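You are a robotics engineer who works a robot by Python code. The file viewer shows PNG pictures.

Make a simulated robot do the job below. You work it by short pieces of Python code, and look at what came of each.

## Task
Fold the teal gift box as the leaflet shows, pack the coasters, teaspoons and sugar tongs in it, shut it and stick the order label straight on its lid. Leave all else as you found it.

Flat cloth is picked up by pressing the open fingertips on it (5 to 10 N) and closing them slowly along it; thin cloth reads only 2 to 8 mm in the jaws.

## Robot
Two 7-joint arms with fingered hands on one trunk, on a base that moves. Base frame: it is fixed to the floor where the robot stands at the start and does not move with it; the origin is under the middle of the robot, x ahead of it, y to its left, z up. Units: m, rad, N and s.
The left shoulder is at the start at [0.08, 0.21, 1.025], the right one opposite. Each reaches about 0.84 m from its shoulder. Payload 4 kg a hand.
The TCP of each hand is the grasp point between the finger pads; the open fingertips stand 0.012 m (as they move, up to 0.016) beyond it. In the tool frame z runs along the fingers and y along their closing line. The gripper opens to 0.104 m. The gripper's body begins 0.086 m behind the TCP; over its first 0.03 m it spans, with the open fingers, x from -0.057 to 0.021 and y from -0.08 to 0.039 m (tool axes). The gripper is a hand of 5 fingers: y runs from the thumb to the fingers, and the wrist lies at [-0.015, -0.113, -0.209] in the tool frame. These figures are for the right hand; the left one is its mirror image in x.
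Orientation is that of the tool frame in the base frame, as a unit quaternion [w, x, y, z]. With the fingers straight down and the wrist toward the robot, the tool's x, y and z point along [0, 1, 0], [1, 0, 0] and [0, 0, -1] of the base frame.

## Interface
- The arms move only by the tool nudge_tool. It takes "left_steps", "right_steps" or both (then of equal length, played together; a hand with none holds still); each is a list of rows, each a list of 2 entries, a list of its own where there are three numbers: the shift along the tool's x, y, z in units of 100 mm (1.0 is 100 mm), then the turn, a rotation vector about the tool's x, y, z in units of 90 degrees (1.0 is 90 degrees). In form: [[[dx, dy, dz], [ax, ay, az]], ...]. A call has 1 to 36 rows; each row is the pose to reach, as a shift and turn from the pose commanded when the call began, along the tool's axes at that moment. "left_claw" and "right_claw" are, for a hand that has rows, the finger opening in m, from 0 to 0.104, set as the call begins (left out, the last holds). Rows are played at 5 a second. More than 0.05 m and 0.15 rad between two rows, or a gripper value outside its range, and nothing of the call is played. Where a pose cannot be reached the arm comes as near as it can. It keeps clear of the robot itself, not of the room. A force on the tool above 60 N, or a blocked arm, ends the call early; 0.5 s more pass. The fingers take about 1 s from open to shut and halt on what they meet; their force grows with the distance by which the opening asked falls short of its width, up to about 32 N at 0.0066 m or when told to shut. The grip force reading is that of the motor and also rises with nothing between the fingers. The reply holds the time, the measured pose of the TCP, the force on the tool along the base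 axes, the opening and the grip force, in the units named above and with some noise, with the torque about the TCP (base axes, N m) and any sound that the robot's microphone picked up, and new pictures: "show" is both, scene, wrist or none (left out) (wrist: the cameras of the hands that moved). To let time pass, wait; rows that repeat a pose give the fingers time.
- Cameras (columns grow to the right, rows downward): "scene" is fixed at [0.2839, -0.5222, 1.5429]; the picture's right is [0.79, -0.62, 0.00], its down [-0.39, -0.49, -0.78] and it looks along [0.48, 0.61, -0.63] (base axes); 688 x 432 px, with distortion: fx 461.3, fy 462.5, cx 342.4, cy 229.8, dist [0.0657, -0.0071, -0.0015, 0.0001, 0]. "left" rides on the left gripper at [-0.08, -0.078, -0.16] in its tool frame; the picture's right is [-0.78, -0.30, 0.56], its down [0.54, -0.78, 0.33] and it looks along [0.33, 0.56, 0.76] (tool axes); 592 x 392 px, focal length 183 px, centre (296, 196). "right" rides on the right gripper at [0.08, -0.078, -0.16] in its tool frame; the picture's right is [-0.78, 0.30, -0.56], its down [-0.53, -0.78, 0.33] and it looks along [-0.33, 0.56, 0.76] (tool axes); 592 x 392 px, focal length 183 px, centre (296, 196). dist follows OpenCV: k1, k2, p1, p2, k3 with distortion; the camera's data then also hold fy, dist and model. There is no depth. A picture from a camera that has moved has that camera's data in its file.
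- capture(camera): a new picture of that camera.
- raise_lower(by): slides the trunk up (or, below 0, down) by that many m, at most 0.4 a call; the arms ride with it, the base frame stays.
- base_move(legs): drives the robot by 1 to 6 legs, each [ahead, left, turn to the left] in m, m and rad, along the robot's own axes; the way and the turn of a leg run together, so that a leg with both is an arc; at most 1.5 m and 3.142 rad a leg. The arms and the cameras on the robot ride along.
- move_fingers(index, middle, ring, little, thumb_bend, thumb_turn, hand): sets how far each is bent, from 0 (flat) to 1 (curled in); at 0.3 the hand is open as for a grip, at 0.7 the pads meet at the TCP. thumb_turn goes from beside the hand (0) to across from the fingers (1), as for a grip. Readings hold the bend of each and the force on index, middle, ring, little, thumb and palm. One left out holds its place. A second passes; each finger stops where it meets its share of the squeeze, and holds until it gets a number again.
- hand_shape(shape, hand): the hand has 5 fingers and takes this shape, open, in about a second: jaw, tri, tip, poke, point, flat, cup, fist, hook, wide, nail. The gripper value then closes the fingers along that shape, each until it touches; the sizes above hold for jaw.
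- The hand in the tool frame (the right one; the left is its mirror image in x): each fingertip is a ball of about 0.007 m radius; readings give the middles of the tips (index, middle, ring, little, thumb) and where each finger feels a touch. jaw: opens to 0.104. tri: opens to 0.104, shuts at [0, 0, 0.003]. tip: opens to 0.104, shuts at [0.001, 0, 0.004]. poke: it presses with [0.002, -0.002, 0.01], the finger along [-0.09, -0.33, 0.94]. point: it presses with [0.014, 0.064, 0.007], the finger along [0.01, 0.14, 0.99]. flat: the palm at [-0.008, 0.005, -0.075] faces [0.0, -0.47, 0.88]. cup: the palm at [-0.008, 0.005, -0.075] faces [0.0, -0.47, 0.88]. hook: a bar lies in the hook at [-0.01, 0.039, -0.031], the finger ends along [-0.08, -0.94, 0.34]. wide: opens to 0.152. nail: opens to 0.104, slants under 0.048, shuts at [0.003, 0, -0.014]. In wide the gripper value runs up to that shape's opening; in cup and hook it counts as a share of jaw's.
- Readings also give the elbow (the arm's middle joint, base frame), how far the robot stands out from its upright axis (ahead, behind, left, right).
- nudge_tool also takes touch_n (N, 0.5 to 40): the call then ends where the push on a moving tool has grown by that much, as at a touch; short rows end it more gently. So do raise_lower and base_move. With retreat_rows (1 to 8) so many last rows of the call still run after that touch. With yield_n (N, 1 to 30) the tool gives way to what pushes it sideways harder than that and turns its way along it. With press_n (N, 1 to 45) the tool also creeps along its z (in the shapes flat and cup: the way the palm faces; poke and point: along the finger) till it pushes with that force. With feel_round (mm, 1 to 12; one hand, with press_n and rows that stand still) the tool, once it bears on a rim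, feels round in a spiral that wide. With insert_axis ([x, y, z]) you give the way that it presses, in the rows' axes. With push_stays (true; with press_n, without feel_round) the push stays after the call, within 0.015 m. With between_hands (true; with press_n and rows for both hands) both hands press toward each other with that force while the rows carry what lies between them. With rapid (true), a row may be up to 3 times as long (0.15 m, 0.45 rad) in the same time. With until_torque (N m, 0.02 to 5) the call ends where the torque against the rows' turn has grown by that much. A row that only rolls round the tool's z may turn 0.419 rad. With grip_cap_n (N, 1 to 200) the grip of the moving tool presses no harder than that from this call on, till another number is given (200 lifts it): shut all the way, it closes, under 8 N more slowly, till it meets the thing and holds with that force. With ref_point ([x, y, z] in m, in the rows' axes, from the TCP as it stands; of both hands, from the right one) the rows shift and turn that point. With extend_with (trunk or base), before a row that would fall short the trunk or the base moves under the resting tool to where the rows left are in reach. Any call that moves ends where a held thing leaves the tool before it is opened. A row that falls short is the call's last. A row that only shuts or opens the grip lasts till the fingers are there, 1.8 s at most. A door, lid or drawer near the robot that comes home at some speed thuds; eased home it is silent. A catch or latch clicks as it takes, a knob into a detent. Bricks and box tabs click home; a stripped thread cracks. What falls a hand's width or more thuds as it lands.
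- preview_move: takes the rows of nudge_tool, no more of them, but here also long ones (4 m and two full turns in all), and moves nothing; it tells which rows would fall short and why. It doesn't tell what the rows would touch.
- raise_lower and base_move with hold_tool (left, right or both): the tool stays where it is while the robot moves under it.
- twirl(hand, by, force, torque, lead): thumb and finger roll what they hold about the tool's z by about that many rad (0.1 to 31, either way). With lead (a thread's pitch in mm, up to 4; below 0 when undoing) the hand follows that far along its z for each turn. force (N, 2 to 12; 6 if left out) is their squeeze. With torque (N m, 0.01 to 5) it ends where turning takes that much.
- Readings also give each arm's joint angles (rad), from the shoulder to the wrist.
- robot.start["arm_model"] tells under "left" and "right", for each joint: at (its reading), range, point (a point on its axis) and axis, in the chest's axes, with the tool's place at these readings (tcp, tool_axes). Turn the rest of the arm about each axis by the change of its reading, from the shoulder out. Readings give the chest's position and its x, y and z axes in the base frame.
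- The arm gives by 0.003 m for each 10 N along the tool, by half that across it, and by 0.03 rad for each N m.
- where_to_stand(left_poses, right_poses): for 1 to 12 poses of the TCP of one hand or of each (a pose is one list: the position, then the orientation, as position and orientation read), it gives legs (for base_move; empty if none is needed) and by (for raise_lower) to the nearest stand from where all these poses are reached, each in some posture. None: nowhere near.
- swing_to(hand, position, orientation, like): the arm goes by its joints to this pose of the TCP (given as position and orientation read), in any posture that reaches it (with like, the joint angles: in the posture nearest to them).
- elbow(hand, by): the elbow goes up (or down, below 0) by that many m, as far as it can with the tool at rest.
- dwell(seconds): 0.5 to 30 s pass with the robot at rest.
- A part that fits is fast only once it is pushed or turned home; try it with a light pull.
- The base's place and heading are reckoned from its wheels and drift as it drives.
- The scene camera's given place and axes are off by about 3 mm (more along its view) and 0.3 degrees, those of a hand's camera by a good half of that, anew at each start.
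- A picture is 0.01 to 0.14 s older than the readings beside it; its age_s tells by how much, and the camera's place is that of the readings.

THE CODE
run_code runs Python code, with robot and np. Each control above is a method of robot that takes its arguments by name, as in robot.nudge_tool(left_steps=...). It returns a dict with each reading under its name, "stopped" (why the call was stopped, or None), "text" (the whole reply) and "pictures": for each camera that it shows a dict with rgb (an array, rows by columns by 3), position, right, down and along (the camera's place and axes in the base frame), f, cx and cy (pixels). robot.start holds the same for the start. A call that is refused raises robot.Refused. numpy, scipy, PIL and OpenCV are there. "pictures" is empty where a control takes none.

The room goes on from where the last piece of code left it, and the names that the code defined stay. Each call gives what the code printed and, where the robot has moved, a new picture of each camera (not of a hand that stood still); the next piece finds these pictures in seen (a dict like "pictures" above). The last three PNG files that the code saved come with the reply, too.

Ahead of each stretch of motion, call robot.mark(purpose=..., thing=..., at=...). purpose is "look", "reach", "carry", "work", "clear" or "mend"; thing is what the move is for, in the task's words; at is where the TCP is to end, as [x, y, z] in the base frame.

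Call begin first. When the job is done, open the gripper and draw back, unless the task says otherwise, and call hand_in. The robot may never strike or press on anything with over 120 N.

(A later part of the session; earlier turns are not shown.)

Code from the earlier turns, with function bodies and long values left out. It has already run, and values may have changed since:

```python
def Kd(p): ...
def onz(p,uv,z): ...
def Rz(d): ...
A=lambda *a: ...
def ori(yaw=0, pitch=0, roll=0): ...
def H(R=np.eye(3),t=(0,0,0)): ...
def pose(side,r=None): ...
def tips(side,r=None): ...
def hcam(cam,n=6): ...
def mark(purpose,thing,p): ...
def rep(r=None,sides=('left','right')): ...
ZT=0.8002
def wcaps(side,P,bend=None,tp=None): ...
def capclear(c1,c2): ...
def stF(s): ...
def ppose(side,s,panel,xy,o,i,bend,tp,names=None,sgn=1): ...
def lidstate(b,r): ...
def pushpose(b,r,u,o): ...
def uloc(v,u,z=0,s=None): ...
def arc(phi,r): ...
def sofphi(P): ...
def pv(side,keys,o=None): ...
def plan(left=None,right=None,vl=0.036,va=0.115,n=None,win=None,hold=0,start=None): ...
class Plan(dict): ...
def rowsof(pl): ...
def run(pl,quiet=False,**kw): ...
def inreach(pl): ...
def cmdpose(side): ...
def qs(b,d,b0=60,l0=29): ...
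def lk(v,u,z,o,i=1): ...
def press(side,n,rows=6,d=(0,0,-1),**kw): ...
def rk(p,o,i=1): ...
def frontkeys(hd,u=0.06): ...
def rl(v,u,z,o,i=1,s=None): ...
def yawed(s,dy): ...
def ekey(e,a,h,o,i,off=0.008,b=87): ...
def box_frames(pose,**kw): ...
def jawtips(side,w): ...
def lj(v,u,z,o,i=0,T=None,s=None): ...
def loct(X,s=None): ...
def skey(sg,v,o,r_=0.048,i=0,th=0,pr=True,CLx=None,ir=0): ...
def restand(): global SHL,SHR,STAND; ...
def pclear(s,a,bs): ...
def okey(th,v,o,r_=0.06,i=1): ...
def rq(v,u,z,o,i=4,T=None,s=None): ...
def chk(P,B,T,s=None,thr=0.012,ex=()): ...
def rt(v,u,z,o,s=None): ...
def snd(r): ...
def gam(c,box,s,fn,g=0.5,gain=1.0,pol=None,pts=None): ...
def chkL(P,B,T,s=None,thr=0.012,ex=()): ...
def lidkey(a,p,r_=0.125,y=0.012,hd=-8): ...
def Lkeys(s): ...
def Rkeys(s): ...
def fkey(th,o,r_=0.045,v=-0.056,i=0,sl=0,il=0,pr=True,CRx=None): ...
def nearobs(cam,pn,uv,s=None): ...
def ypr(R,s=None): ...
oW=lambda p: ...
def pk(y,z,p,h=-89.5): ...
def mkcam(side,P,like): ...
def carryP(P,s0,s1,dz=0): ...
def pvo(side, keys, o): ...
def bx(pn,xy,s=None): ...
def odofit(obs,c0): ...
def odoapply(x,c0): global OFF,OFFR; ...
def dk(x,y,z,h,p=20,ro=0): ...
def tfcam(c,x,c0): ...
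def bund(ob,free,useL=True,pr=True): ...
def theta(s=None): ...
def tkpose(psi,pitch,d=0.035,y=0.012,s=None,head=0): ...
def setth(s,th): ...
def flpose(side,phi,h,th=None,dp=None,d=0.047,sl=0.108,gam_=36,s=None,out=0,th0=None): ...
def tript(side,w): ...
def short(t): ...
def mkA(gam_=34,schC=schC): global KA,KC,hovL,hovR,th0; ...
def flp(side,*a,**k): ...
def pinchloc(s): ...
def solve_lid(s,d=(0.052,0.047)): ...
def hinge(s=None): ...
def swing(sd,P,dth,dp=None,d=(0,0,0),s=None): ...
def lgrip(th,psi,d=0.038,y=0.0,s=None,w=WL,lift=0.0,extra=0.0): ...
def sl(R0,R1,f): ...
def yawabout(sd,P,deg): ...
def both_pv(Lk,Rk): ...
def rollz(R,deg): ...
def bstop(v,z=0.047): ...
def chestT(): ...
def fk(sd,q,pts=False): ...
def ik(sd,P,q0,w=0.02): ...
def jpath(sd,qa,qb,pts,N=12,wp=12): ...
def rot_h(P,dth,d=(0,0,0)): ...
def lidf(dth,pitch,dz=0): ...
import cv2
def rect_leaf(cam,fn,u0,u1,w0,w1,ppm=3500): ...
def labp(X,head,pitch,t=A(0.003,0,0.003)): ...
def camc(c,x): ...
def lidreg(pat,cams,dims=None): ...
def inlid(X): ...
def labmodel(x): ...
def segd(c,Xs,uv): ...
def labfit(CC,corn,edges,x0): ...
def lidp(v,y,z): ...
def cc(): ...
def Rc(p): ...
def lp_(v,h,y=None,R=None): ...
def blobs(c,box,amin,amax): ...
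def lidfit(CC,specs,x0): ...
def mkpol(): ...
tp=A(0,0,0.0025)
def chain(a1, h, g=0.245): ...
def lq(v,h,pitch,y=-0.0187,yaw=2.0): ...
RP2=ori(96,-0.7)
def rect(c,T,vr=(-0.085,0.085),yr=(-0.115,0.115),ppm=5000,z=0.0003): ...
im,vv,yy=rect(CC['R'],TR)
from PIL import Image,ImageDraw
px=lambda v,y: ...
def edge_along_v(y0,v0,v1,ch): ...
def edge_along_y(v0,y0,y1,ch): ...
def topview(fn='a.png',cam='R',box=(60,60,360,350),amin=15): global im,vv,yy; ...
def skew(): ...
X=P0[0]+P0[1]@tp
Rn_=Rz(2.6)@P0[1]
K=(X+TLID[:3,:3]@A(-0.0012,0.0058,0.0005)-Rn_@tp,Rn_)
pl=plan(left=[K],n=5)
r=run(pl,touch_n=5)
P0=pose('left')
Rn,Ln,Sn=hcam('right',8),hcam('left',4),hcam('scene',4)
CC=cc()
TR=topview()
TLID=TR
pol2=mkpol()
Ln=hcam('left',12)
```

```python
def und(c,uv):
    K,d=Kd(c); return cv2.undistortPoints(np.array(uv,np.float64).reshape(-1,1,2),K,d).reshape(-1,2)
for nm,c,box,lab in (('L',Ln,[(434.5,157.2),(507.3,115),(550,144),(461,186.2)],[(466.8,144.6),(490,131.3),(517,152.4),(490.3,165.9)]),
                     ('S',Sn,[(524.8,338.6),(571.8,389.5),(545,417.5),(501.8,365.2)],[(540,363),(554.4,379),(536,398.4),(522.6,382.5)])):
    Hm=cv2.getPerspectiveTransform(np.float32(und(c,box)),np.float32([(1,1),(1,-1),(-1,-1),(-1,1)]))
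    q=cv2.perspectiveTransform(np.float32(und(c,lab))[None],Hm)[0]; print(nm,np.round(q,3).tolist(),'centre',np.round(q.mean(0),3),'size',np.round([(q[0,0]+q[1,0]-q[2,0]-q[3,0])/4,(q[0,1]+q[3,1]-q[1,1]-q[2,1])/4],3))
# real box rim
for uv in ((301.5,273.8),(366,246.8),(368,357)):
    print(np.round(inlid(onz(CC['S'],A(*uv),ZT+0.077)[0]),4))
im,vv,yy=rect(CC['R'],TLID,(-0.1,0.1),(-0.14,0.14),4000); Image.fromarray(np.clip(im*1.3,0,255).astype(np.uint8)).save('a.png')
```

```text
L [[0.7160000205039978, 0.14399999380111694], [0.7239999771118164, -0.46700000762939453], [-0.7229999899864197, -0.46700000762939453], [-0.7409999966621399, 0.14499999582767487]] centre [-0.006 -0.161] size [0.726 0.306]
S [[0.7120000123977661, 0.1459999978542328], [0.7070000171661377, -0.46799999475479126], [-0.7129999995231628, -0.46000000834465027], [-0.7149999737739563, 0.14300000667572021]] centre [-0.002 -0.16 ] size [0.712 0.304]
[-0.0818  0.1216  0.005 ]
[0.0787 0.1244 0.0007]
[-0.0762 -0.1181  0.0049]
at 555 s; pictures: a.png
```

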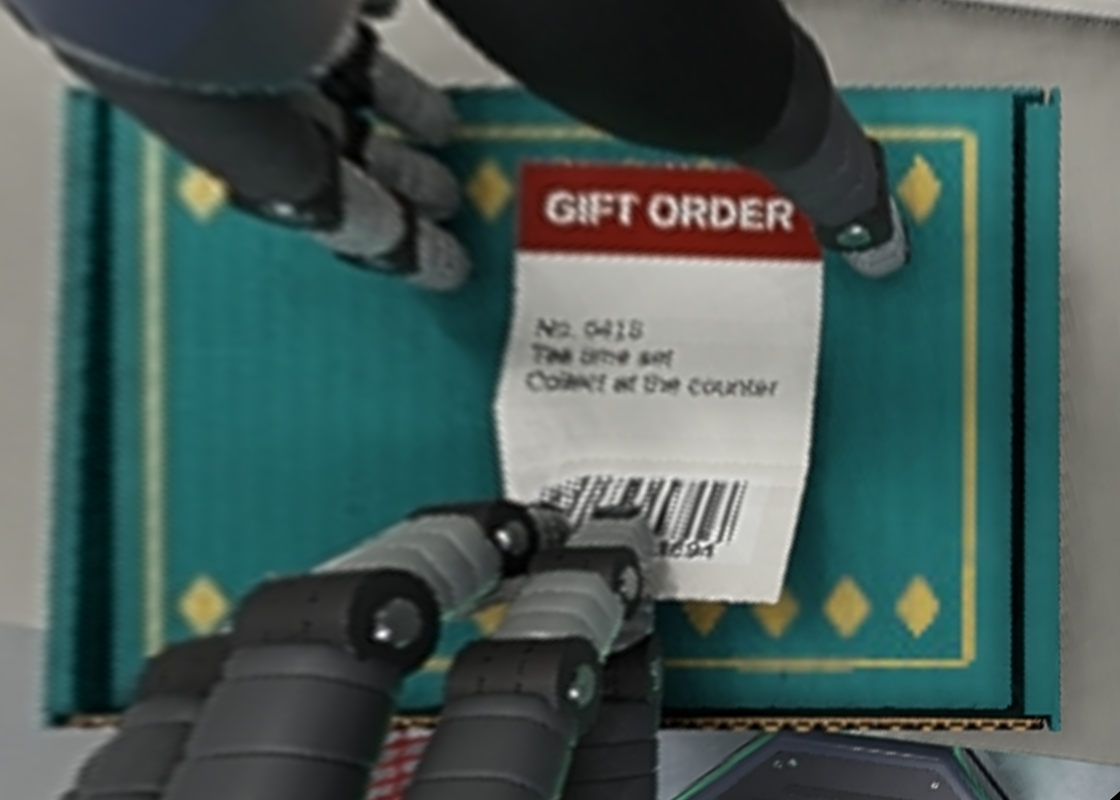

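```python
P0=pose('left'); X=P0[0]+P0[1]@tp; pp0=inlid(X); print(np.round(pp0,4))
def wy(R): return np.degrees(np.arctan2(R[1,2],R[0,2]))
yaw0=wy(P0[1]); print('hand yaw W',yaw0,'lid',np.degrees(np.arctan2(TLID[1,0],TLID[0,0])))
y0=pp0[1]
kl=[lq(-0.038,0.035,61.5,y0,yaw0),lq(-0.034,0.047,63,y0,yaw0),lq(-0.028,0.061,65,y0,yaw0),lq(-0.022,0.073,66,y0+0.001,yaw0),lq(-0.0195,0.080,66,y0+0.002,yaw0)]
pl=plan(left=kl,n=12)
for a in pl['left']: print(np.round(inlid(a[0]+a[1]@tp),4),capclear(wcaps('left',a),wcaps('right',pose('right'))))
assert inreach(pl)
mark('mend','order label',kl[-1][0])
r=run(pl,touch_n=6); rep(r,['right'])
P0=pose('left'); print(np.round(inlid(P0[0]+P0[1]@tp),4))
Rn,Ln,Sn=hcam('right',8),hcam('left',4),hcam('scene',4)
CC=cc()
T2=lidfit(CC,(('R',(60,60,360,350),(15,500)),('S',(320,250,420,352),(5,60))),[TLID[0,3]*1e3,TLID[1,3]*1e3,7.1])
gam(CC['S'],(290,230,450,360),7,'a.png',0.8,1.0,pol2)
gam(CC['R'],(130,100,350,320),5.5,'b.png',0.8,1.0,pol2)
gam(CC['L'],(220,170,460,350),5,'c.png',0.6,1.0,pol2)
```

```text
[-0.0422 -0.0251  0.027 ]
hand yaw W 7.83496483473382 lid 7.07819113518677
[-0.0416 -0.0251  0.0281] (np.float64(0.057), 'f1/f0')
[-0.0397 -0.0251  0.0314] (np.float64(0.055), 'f1/f0')
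[-0.0373 -0.0251  0.0367] (np.float64(0.052), 'f1/f0')
[-0.0355 -0.0251  0.0425] (np.float64(0.05), 'f1/f0')
[-0.0336 -0.0251  0.0482] (np.float64(0.047), 'f1/f0')
[-0.0313 -0.0251  0.0538] (np.float64(0.042), 'f1/palm')
[-0.0288 -0.0251  0.0593] (np.float64(0.038), 'f1/palm')
[-0.0262 -0.0249  0.0647] (np.float64(0.034), 'f1/palm')
[-0.0234 -0.0244  0.07  ] (np.float64(0.03), 'f1/palm')
[-0.0211 -0.0238  0.0753] (np.float64(0.026), 'f1/palm')
[-0.0199 -0.0233  0.0788] (np.float64(0.025), 'f1/palm')
[-0.0195 -0.0231  0.08  ] (np.float64(0.024), 'f1/palm')
t 557.6 stopped: None []
left p [0.6821 0.0907 0.9556] F [-0.   0.2 -0.4] ff [5.1, 2.6, 0.1, 0.0, 8.1, 0.1] bend [0.71, 0.71, 0.72, 0.72, 0.7, 1.0] w 0.0 q [ 1.22 -0.36 -2.12  1.92 -1.8  -0.88  1.1 ]
["left joints allow a turn about the tool's z of: [3.142, -2.618]"]
 err left [0.6 0.4 0.8] mm [-0.3 -0.2  0.4] rows 12
t 557.6 stopped: None []
right p [0.74   0.0958 0.8864] F [0.9 2.4 7.6] ff [0.0, 7.8, 0.0, 0.0, 0.0, 0.1] bend [0.36, 0.35, 0.35, 0.37, 0.36, 0.98] w 0.0897 q [ 0.43  1.61 -1.48  1.22 -1.05  1.26  2.18]
["left joints allow a turn about the tool's z of: [3.142, -2.618]"]
[-0.0188 -0.0227  0.0807]
all [701.3 116.5   7.2] 18 rms 0.78
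R [701.2 116.5   7.2] 11
S [702.4 117.    6.7] 7
at 558 s; pictures: scene, left, a.png, b.png, c.png
```

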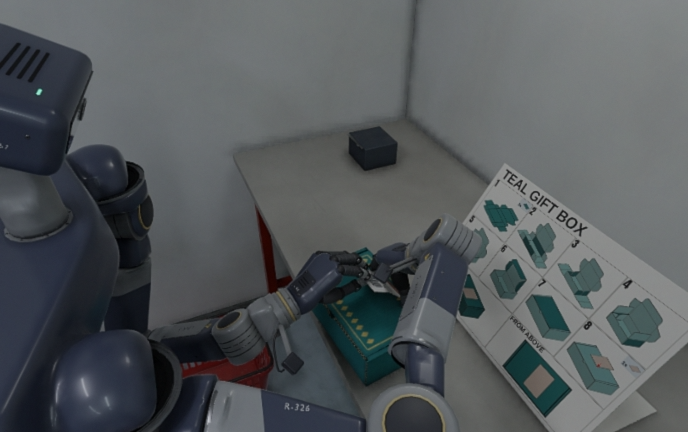

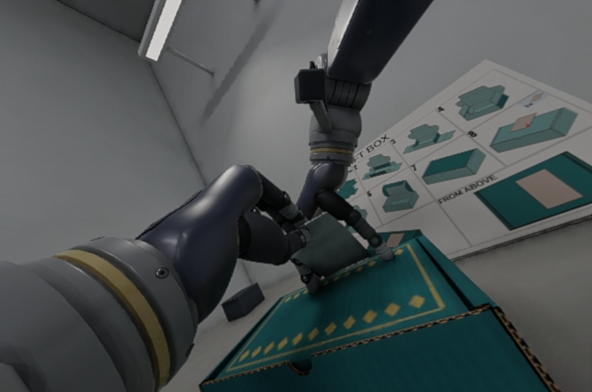

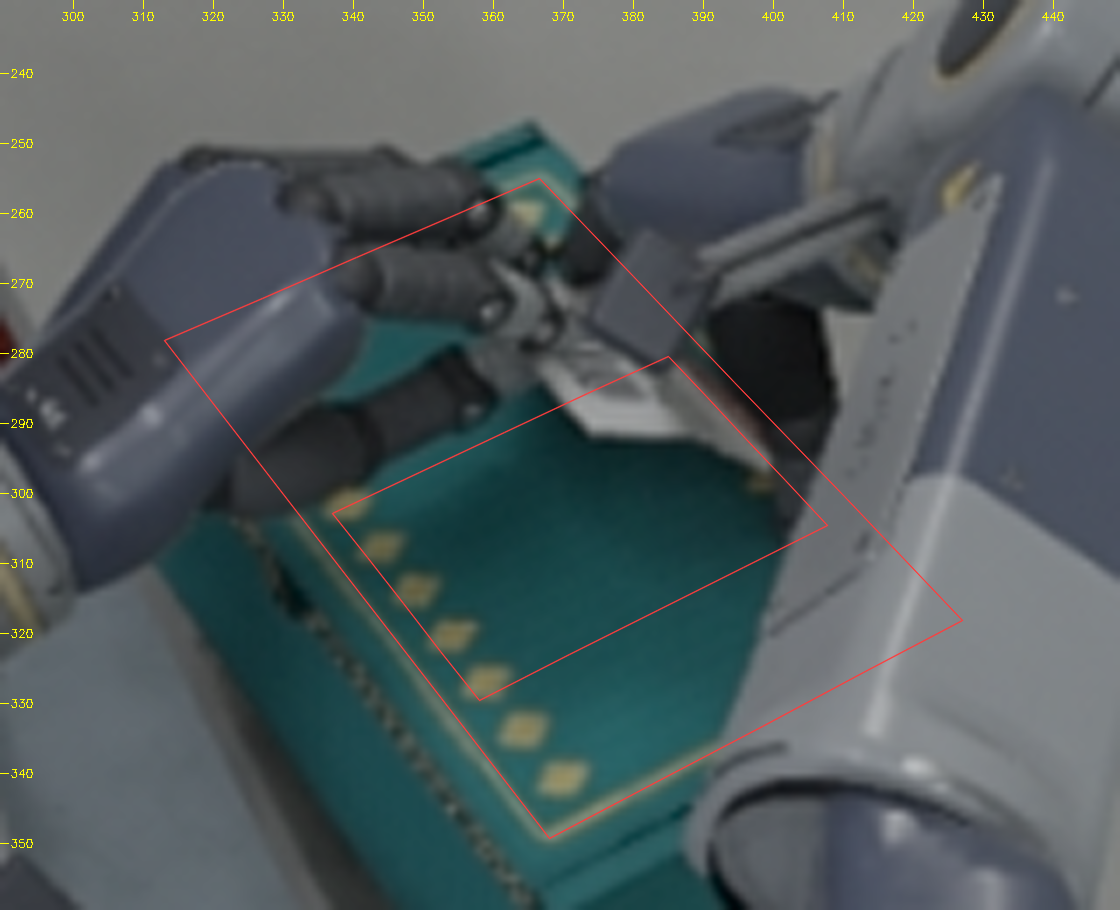

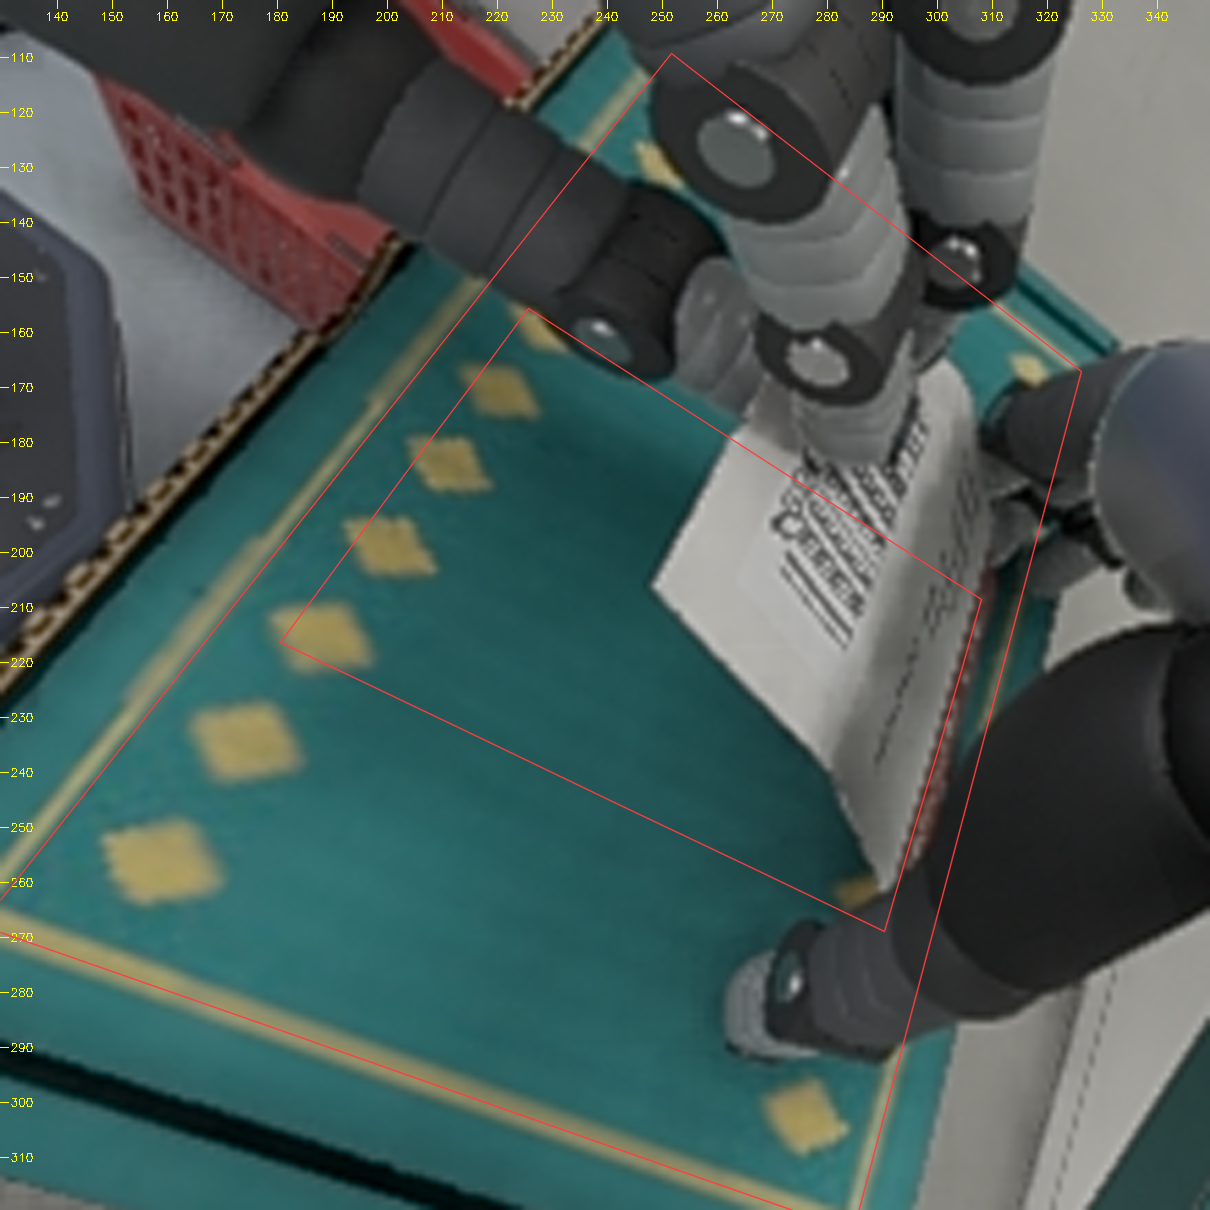

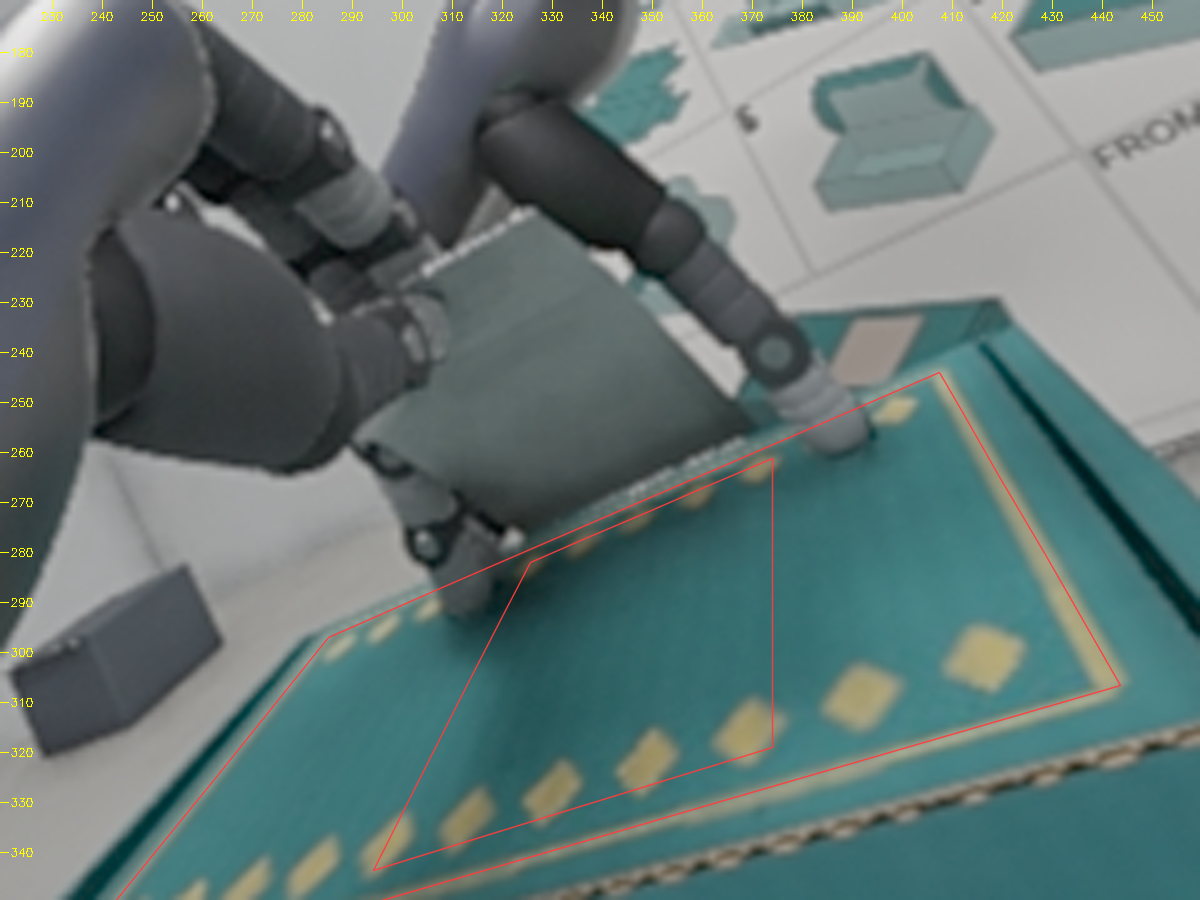

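```python
TLID=T2; pol2=mkpol()
gam(CC['L'],(280,200,390,290),11,'c.png',0.6,1.0,None)
corn=[('R','NR',(248,206)),('S','NR',(373.7,291.8)),('L','NR',(326,210.8)),('L','FR',(370.5,255.8)),('L','FL',(323.8,277.8))]
edges=[('R','r',(265,224)),('R','r',(279,237.5)),('R','r',(289.5,260)),('R','n',(258,187)),('R','n',(266,173.5)),('R','l',(303,166)),('R','l',(307,178)),('R','f',(296.5,257)),('R','f',(304.5,228)),('R','f',(310.5,204)),('S','r',(388,292.3)),('S','r',(399,297)),('S','n',(367,283.5))]
xl=labfit(CC,corn,edges,np.array([-25,-23,85,1,34,0,13,4.]))
Lf,Rt,_=labmodel(xl); pol3=dict(pol2); pol3['lab']=np.r_[Lf,Rt[::-1]]
P0=pose('left'); print('pinch',np.round(inlid(P0[0]+P0[1]@tp),4),'hand yaw',wy(P0[1]),'lid',np.degrees(np.arctan2(TLID[1,0],TLID[0,0])))
gam(CC['R'],(230,150,340,280),9,'b.png',0.8,1.0,{'lab':pol3['lab']})
gam(CC['L'],(280,200,390,290),11,'a.png',0.6,1.0,pol3)
```

```text
[-26.7 -22.3  85.4   1.8  35.2  -0.   12.    1.4] [ 0.9  0.2  0.3 -0.2 -0.   0.   0.2 -0.  -1.5  0.1  0.3 -0.7  0.4  0.1  1.6  2.  -0.3 -0.4  0.3  1.7 -0.6 -0.6  0.5]
far centre [ 0.0546 -0.0198  0.0079] near centre [-0.0267 -0.0223  0.0854] width axis: yaw 1.8 roll -0.0
pinch [-0.0178 -0.0231  0.0807] hand yaw 8.04150328142132 lid 7.194087932428922
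at 558 s; pictures: c.png, b.png, a.png
```

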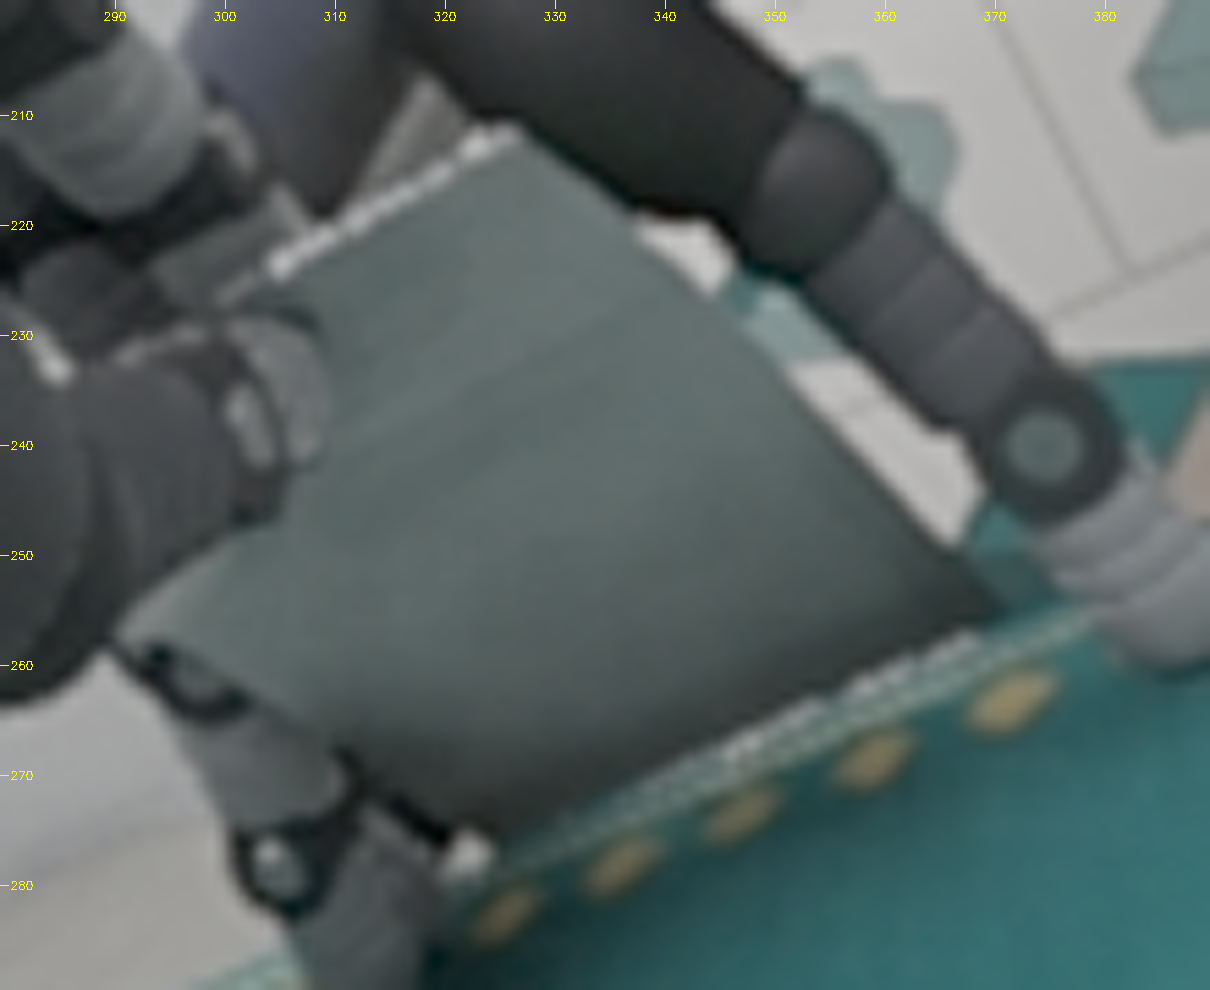

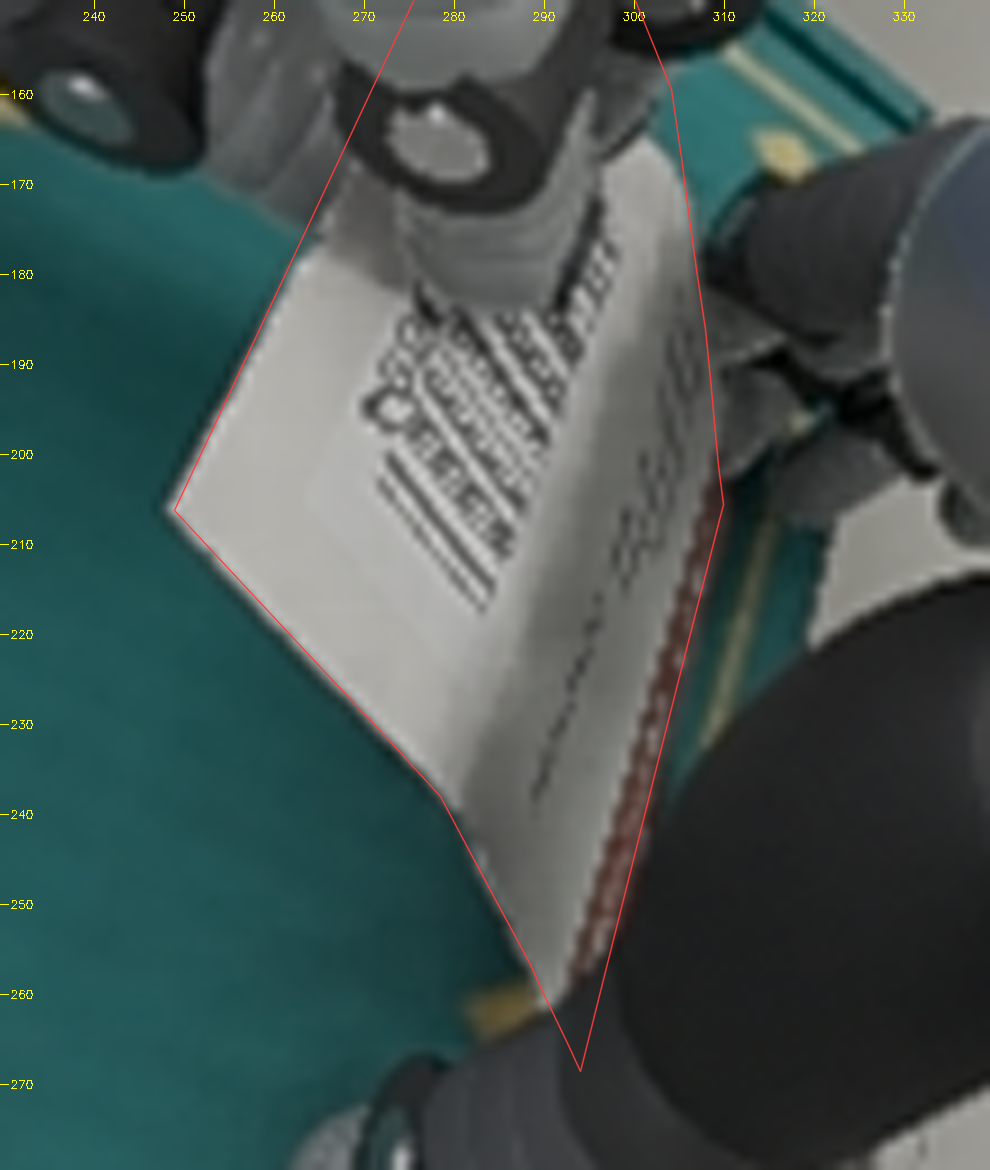

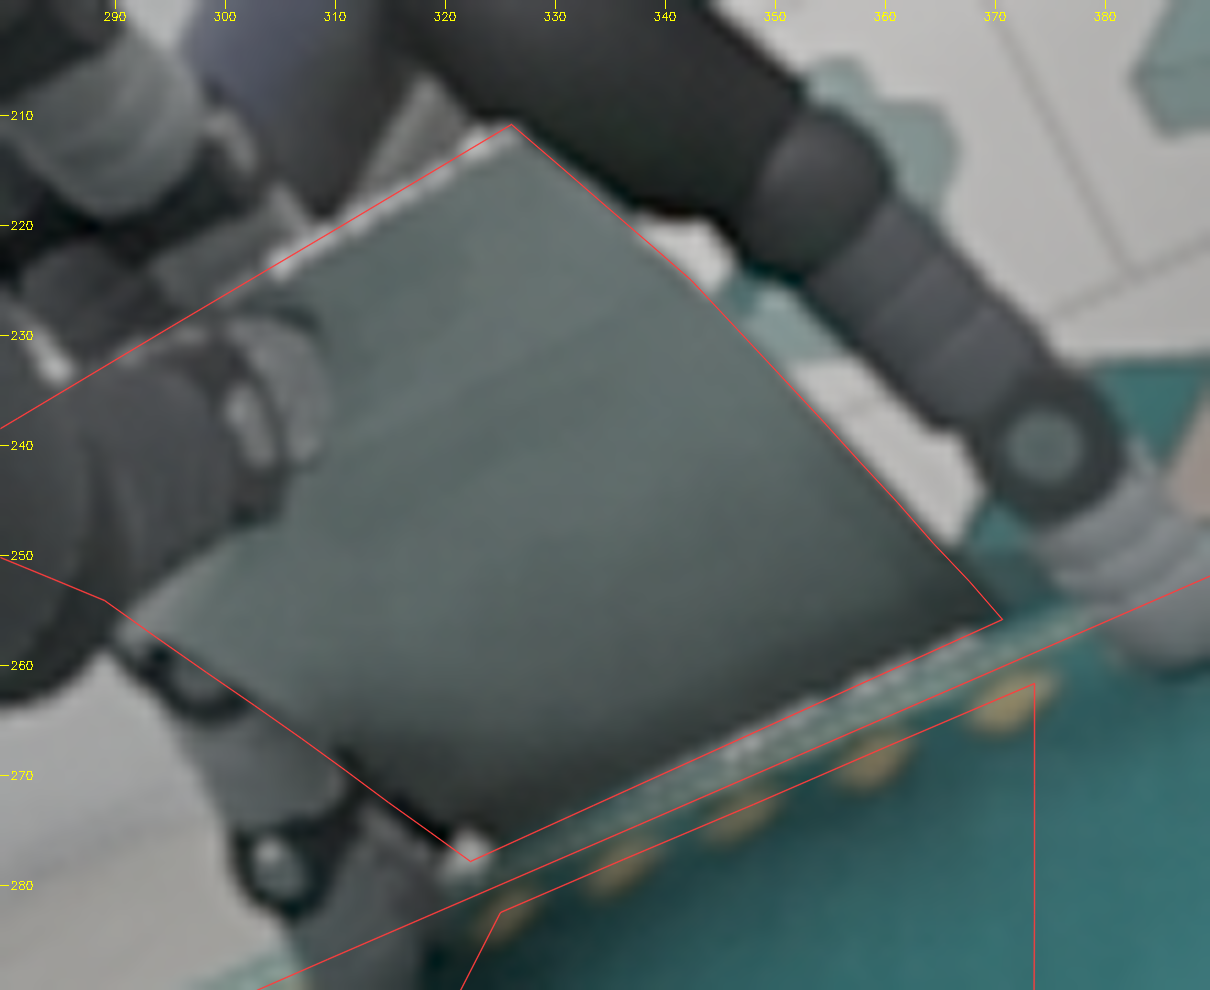

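```python
print('R tips',np.round([inlid(t) for t in tips('right')],4))
PR=pose('right'); pr=inlid(PR[0]); print(np.round(pr,4))
yL=-0.0203; yw=6.5
kl=[lq(-0.0185,0.076,66,yL,yw),lq(-0.0220,0.069,66,yL,yw),lq(-0.0335,0.056,65,yL,yw),lq(-0.0405,0.040,63,yL,yw),lq(-0.0425,0.027,60.5,yL,yw)]
kr=[(lidp(pr[0],pr[1]+0.001,0.022),PR[1]),(lidp(0.034,-0.021,0.034),RP2)]
pl=plan(left=kl,right=kr,n=14,win={'right':(0,0.35)})
To,Bo=jawtips('right',0.10)
for a,b in zip(pl['left'],pl['right']): print(np.round(inlid(a[0]+a[1]@tp),4),np.round(inlid(b[0]),4),capclear(wcaps('left',a),wcaps('right',b,Bo,To.tolist())))
assert inreach(pl)
mark('mend','order label',kl[-1][0])
r=run(pl,right_claw=0.10)
P0=pose('left'); print('pinch',np.round(inlid(P0[0]+P0[1]@tp),4)); print('R tips',np.round([inlid(t) for t in tips('right')],4))
Rn,Ln,Sn=hcam('right',8),hcam('left',4),hcam('scene',4)
CC=cc(); TR=topview(); skew()
```

```text
R tips [[ 0.0308  0.0266  0.0079]
 [ 0.0481  0.0278  0.0071]
 [ 0.0642  0.0272  0.0108]
 [ 0.0801  0.0254  0.0276]
 [ 0.0345 -0.0782  0.0074]]
[ 0.0361 -0.0255  0.0111]
[-0.0178 -0.0227  0.0804] [ 0.0362 -0.0253  0.0142] (np.float64(0.026), 'f1/palm')
[-0.0179 -0.0214  0.0792] [ 0.0361 -0.0247  0.0202] (np.float64(0.027), 'f1/palm')
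[-0.0184 -0.0203  0.0763] [ 0.0358 -0.0237  0.026 ] (np.float64(0.031), 'f1/palm')
[-0.0207 -0.0203  0.0712] [ 0.0346 -0.0219  0.0317] (np.float64(0.037), 'f1/palm')
[-0.0241 -0.0203  0.0662] [ 0.034 -0.021  0.034] (np.float64(0.042), 'f2/f0')
[-0.0284 -0.0203  0.062 ] [ 0.034 -0.021  0.034] (np.float64(0.046), 'f2/f0')
[-0.0324 -0.0203  0.0576] [ 0.034 -0.021  0.034] (np.float64(0.051), 'f2/f0')
[-0.0354 -0.0203  0.0526] [ 0.034 -0.021  0.034] (np.float64(0.054), 'f2/f0')
[-0.0381 -0.0203  0.0472] [ 0.034 -0.021  0.034] (np.float64(0.058), 'f2/f0')
[-0.0401 -0.0203  0.0416] [ 0.034 -0.021  0.034] (np.float64(0.061), 'f2/f0')
[-0.0413 -0.0203  0.036 ] [ 0.034 -0.021  0.034] (np.float64(0.063), 'f2/f0')
[-0.0422 -0.0203  0.031 ] [ 0.034 -0.021  0.034] (np.float64(0.064), 'f2/f0')
[-0.0425 -0.0203  0.028 ] [ 0.034 -0.021  0.034] (np.float64(0.065), 'f2/f0')
[-0.0425 -0.0203  0.027 ] [ 0.034 -0.021  0.034] (np.float64(0.065), 'f2/f0')
t 560.5 stopped: None []
left p [0.6589 0.0912 0.9017] F [-0.6  0.2 -0.6] ff [6.0, 3.6, 0.0, 0.0, 8.8, 0.1] bend [0.71, 0.71, 0.72, 0.72, 0.7, 1.0] w 0.0 q [ 1.05 -0.18 -2.09  1.93 -1.66 -1.09  1.14]
right p [0.7365 0.098  0.9037] F [-0.8  0.3  0.1] ff [0.0, 0.0, 0.0, 0.1, 0.0, 0.1] bend [0.32, 0.32, 0.32, 0.33, 0.31, 0.98] w 0.0992 q [ 0.4   1.66 -1.48  1.2  -1.03  1.31  2.23]
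["left joints allow a turn about the tool's z of: [0.873, -2.618]", "right joints allow a turn about the tool's z of: [0.524, -1.047]"]
 err left [0.1 0.5 0.2] mm [ 0.1  0.  -0. ] rows 14
 err right [-0.3 -1.8 -5.6] mm [-1.   0.7 -0.1] rows 14
pinch [-0.0424 -0.0198  0.0272]
R tips [[ 0.0292  0.033   0.0239]
 [ 0.0455  0.0342  0.0221]
 [ 0.0619  0.0347  0.0253]
 [ 0.078   0.0321  0.0431]
 [ 0.0319 -0.0805  0.028 ]]
all [702.8 116.    6.8] 9 rms 0.9
R [702.8 116.    6.8] 9
[32.3 34.6 35.7 35.3 32.4 35.  33.1 32.6 32.7 36.  32.9 34.1 32.9 35.7 33.3]
header yaw 0.1
at 561 s; pictures: scene, right, left, a.png
```

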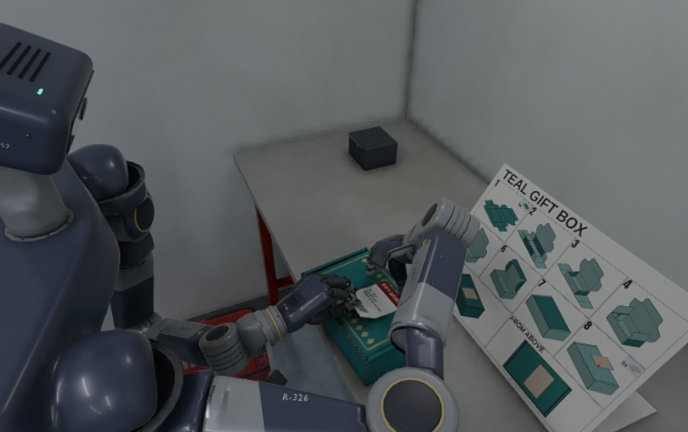

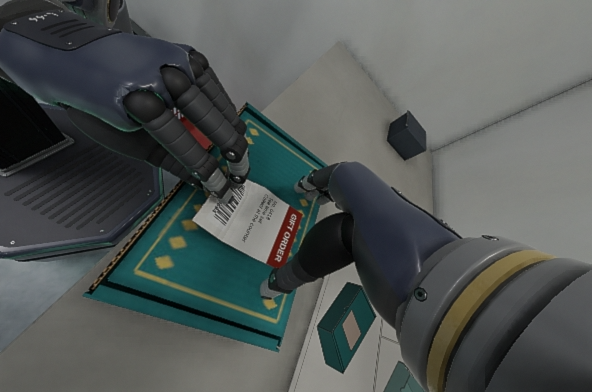

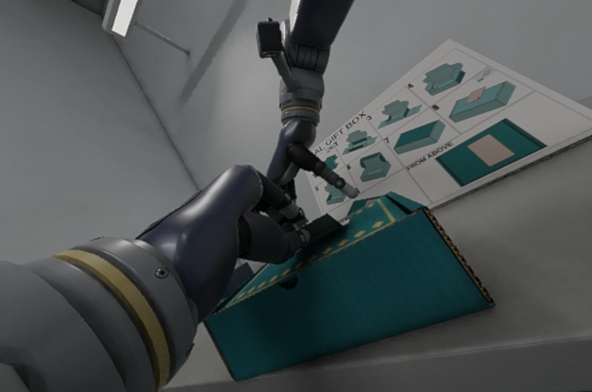

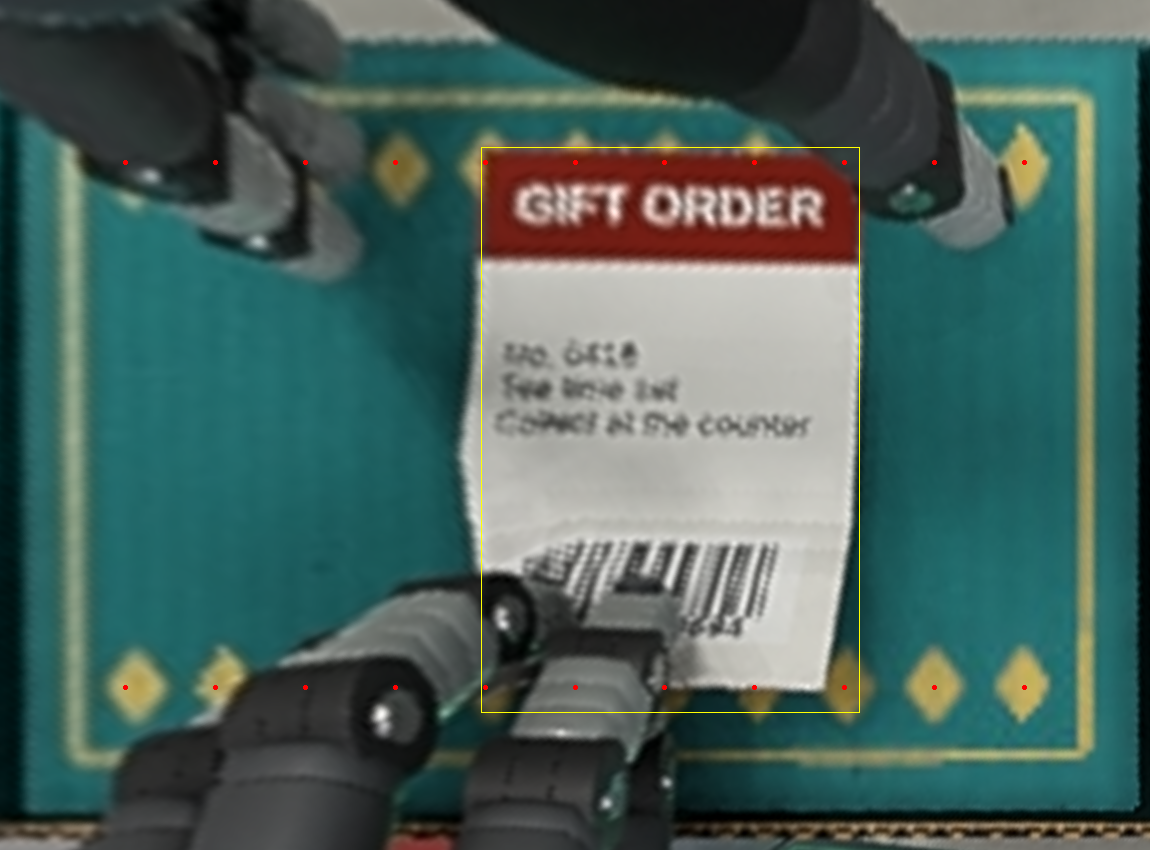

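```python
TLID=H(TLID[:3,:3],(TLID[:3,3]+TR[:3,3])/2); pol2=mkpol()
ylid=np.degrees(np.arctan2(TLID[1,0],TLID[0,0]))
RP3=TLID[:3,:3]@Rz(-ylid)@ori(96,-0.3)
T,B=jawtips('right',0.03)
k=[(lidp(0.033,-0.020,0.024),RP3),(lidp(0.032,-0.019,0.015),RP3)]
print(np.round([inlid(k[-1][0]+RP3@t) for t in T],4))
pl=plan(right=k,n=6,win={'right':(0,1)}); assert inreach(pl)
mark('work','order label',lidp(0.032,-0.019,0.011))
r=run(pl,right_claw=0.03)
print('R tips',np.round([inlid(t) for t in tips('right')],4))
r=press('right',12,rows=7)
print('R tips',np.round([inlid(t) for t in tips('right')],4)); rep(r,['left'])
Rn,Ln,Sn=hcam('right',8),hcam('left',4),hcam('scene',4)
CC=cc(); TR=topview()
```

```text
[[ 0.0265  0.0031  0.0112]
 [ 0.0435  0.0027  0.0109]
 [ 0.0598  0.0034  0.0149]
 [ 0.0748  0.0037  0.0289]
 [ 0.0315 -0.042   0.0124]]
t 562.2 stopped: None []
right p [0.7355 0.1016 0.8899] F [0.7 0.4 0.4] ff [0.0, 0.0, 0.1, 0.0, 0.0, 0.0] bend [0.61, 0.59, 0.58, 0.59, 0.59, 1.0] w 0.03 q [ 0.43  1.63 -1.49  1.25 -1.07  1.24  2.22]
["right joints allow a turn about the tool's z of: [0.524, -1.222]"]
 err right [-0.3  0.2 -0.3] mm [-0.4 -0.2  0. ] rows 6
R tips [[ 0.0268  0.0014  0.0115]
 [ 0.0437  0.0031  0.01  ]
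 [ 0.0596  0.0037  0.0142]
 [ 0.0741  0.0056  0.0259]
 [ 0.0315 -0.0384  0.0132]]
t 564.1 stopped: None []
right p [0.7356 0.1022 0.8856] F [ 0.  -0.5 10.2] ff [4.6, 0.8, 0.1, 0.0, 5.7, 0.0] bend [0.59, 0.59, 0.58, 0.59, 0.59, 1.0] w 0.0296 q [ 0.43  1.62 -1.49  1.25 -1.07  1.23  2.21]
["right joints allow a turn about the tool's z of: [0.524, -1.222]"]
 err right [ 0.2  0.7 -4.3] mm [ 0.7  0.  -0.1] rows 7
R tips [[ 0.0267  0.0031  0.0067]
 [ 0.0439  0.0038  0.006 ]
 [ 0.0597  0.0042  0.0102]
 [ 0.0742  0.006   0.0219]
 [ 0.0317 -0.0418  0.0078]]
t 564.1 stopped: None []
left p [0.6586 0.0912 0.9013] F [-0.3  0.  -0.2] ff [5.4, 3.5, 0.1, 0.1, 8.6, 0.0] bend [0.71, 0.71, 0.72, 0.72, 0.7, 1.0] w 0.0 q [ 1.05 -0.18 -2.09  1.93 -1.66 -1.09  1.14]
["right joints allow a turn about the tool's z of: [0.524, -1.222]"]
all [702.5 114.2   6.9] 9 rms 1.0
R [702.5 114.2   6.9] 9
at 564 s; pictures: scene, right, a.png
```

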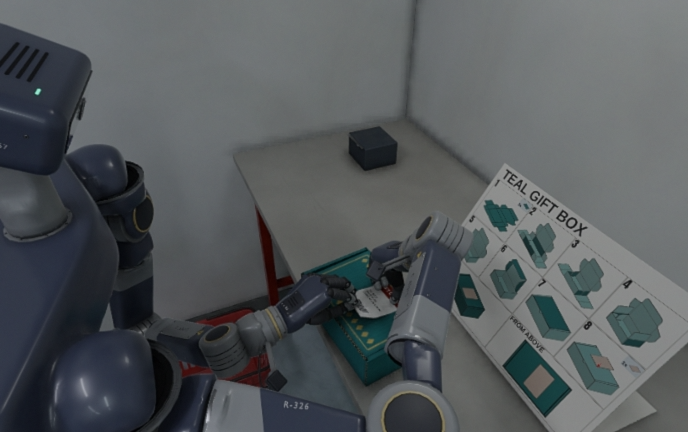

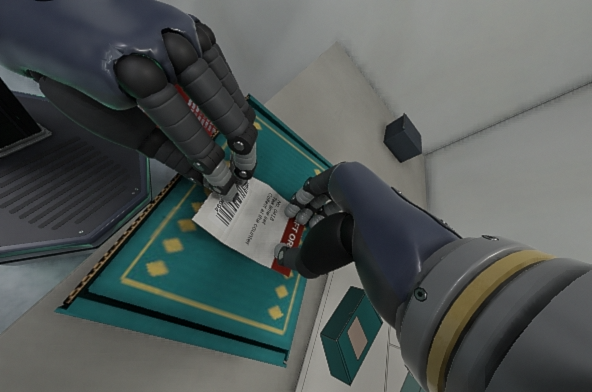

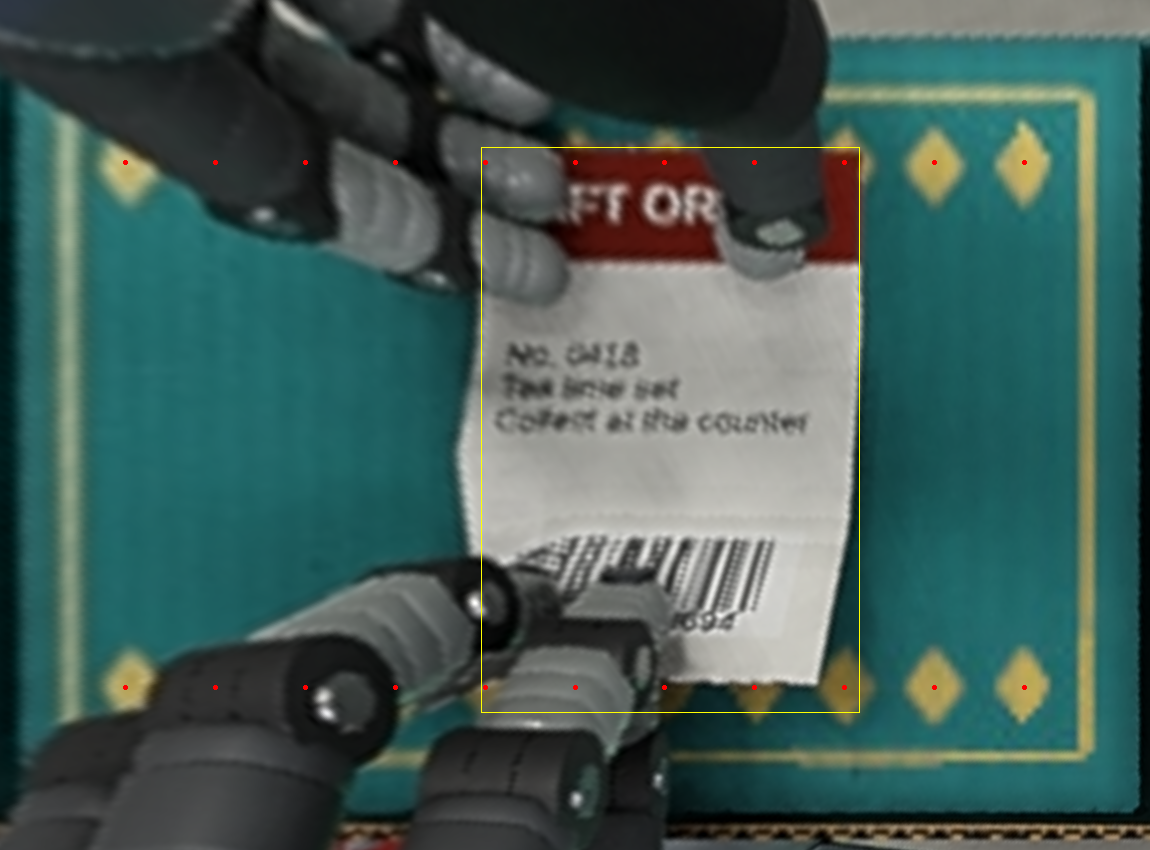

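```python
P0=pose('left'); ey=P0[1][:,1]
K=(P0[0]+0.012*ey,P0[1])
To,Bo=jawtips('left',0.036); print(capclear(wcaps('left',K,Bo,To.tolist()),wcaps('right',pose('right'))),'thumb',np.round(inlid(K[0]+K[1]@To[4]),4),'now',np.round(inlid(tips('left')[4]),4))
pl=Plan({'left':[(P0[0]+0.006*ey,P0[1]),K,K,K]}); pl.start={'left':P0}
assert inreach(pl)
mark('clear','order label',K[0])
r=run(pl,left_claw=0.036); rep(r,['right']); print(r['left_touch'],r['left_fingertips']); print([l for l in r['text'].split('\n') if 'mean' in l or 'moment' in l])
print('L tips',np.round([inlid(t) for t in tips('left')],4))
Rn,Ln,Sn=hcam('right',8),hcam('left',4),hcam('scene',4)
CC=cc(); TR=topview()
gam(CC['S'],(300,250,430,350),9,'b.png',0.8,1.0,pol2)
gam(CC['L'],(240,170,400,300),7,'c.png',0.5,1.0,None)
```

```text
(np.float64(0.034), 'f2/palm') thumb [-0.0505 -0.0194  0.0148] now [-0.0466 -0.0189  0.0223]
t 565.4 stopped: None []
left p [0.6636 0.0923 0.9124] F [ 0.5 -0.5  0.7] ff [0.0, 0.1, 0.0, 0.0, 0.6, 0.0] bend [0.57, 0.56, 0.56, 0.57, 0.5, 1.0] w 0.0469 q [ 1.09 -0.22 -2.08  1.94 -1.66 -1.03  1.1 ]
["left joints allow a turn about the tool's z of: [0.873, -2.618]"]
 err left [-0.9  0.5  0.7] mm [ 0.  -0.1  0.1] rows 4
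t 565.4 stopped: None []
right p [0.7356 0.102  0.8854] F [-0.2 -0.4 11. ] ff [8.8, 0.7, 0.0, 0.0, 1.3, 0.0] bend [0.59, 0.59, 0.58, 0.59, 0.57, 1.0] w 0.031 q [ 0.43  1.62 -1.49  1.25 -1.07  1.23  2.21]
["left joints allow a turn about the tool's z of: [0.873, -2.618]"]
[None, None, None, None, [-0.0002, -0.0524, -0.0166]] [[-0.0058, 0.0245, 0.0036], [0.0125, 0.025, 0.0044], [0.0272, 0.0262, -0.0005], [0.0431, 0.0265, -0.0122], [-0.0014, -0.0364, 0.0009]]
['left_mean force: [0.91, 0.18, 0.07]', 'left_moment: [0.0, 0.03, -0.03]', 'right_mean force: [-0.52, -0.25, 11.91]', 'right_moment: [0.18, 0.09, 0.03]']
L tips [[-0.0245 -0.0249  0.0583]
 [-0.0234 -0.0066  0.0583]
 [-0.0268  0.0082  0.0618]
 [-0.0365  0.0242  0.0681]
 [-0.0581 -0.0202  0.0074]]
all [702.  116.2   7. ] 7 rms 0.79
R [702.  116.2   7. ] 7
at 566 s; pictures: scene, left, a.png, b.png, c.png
```

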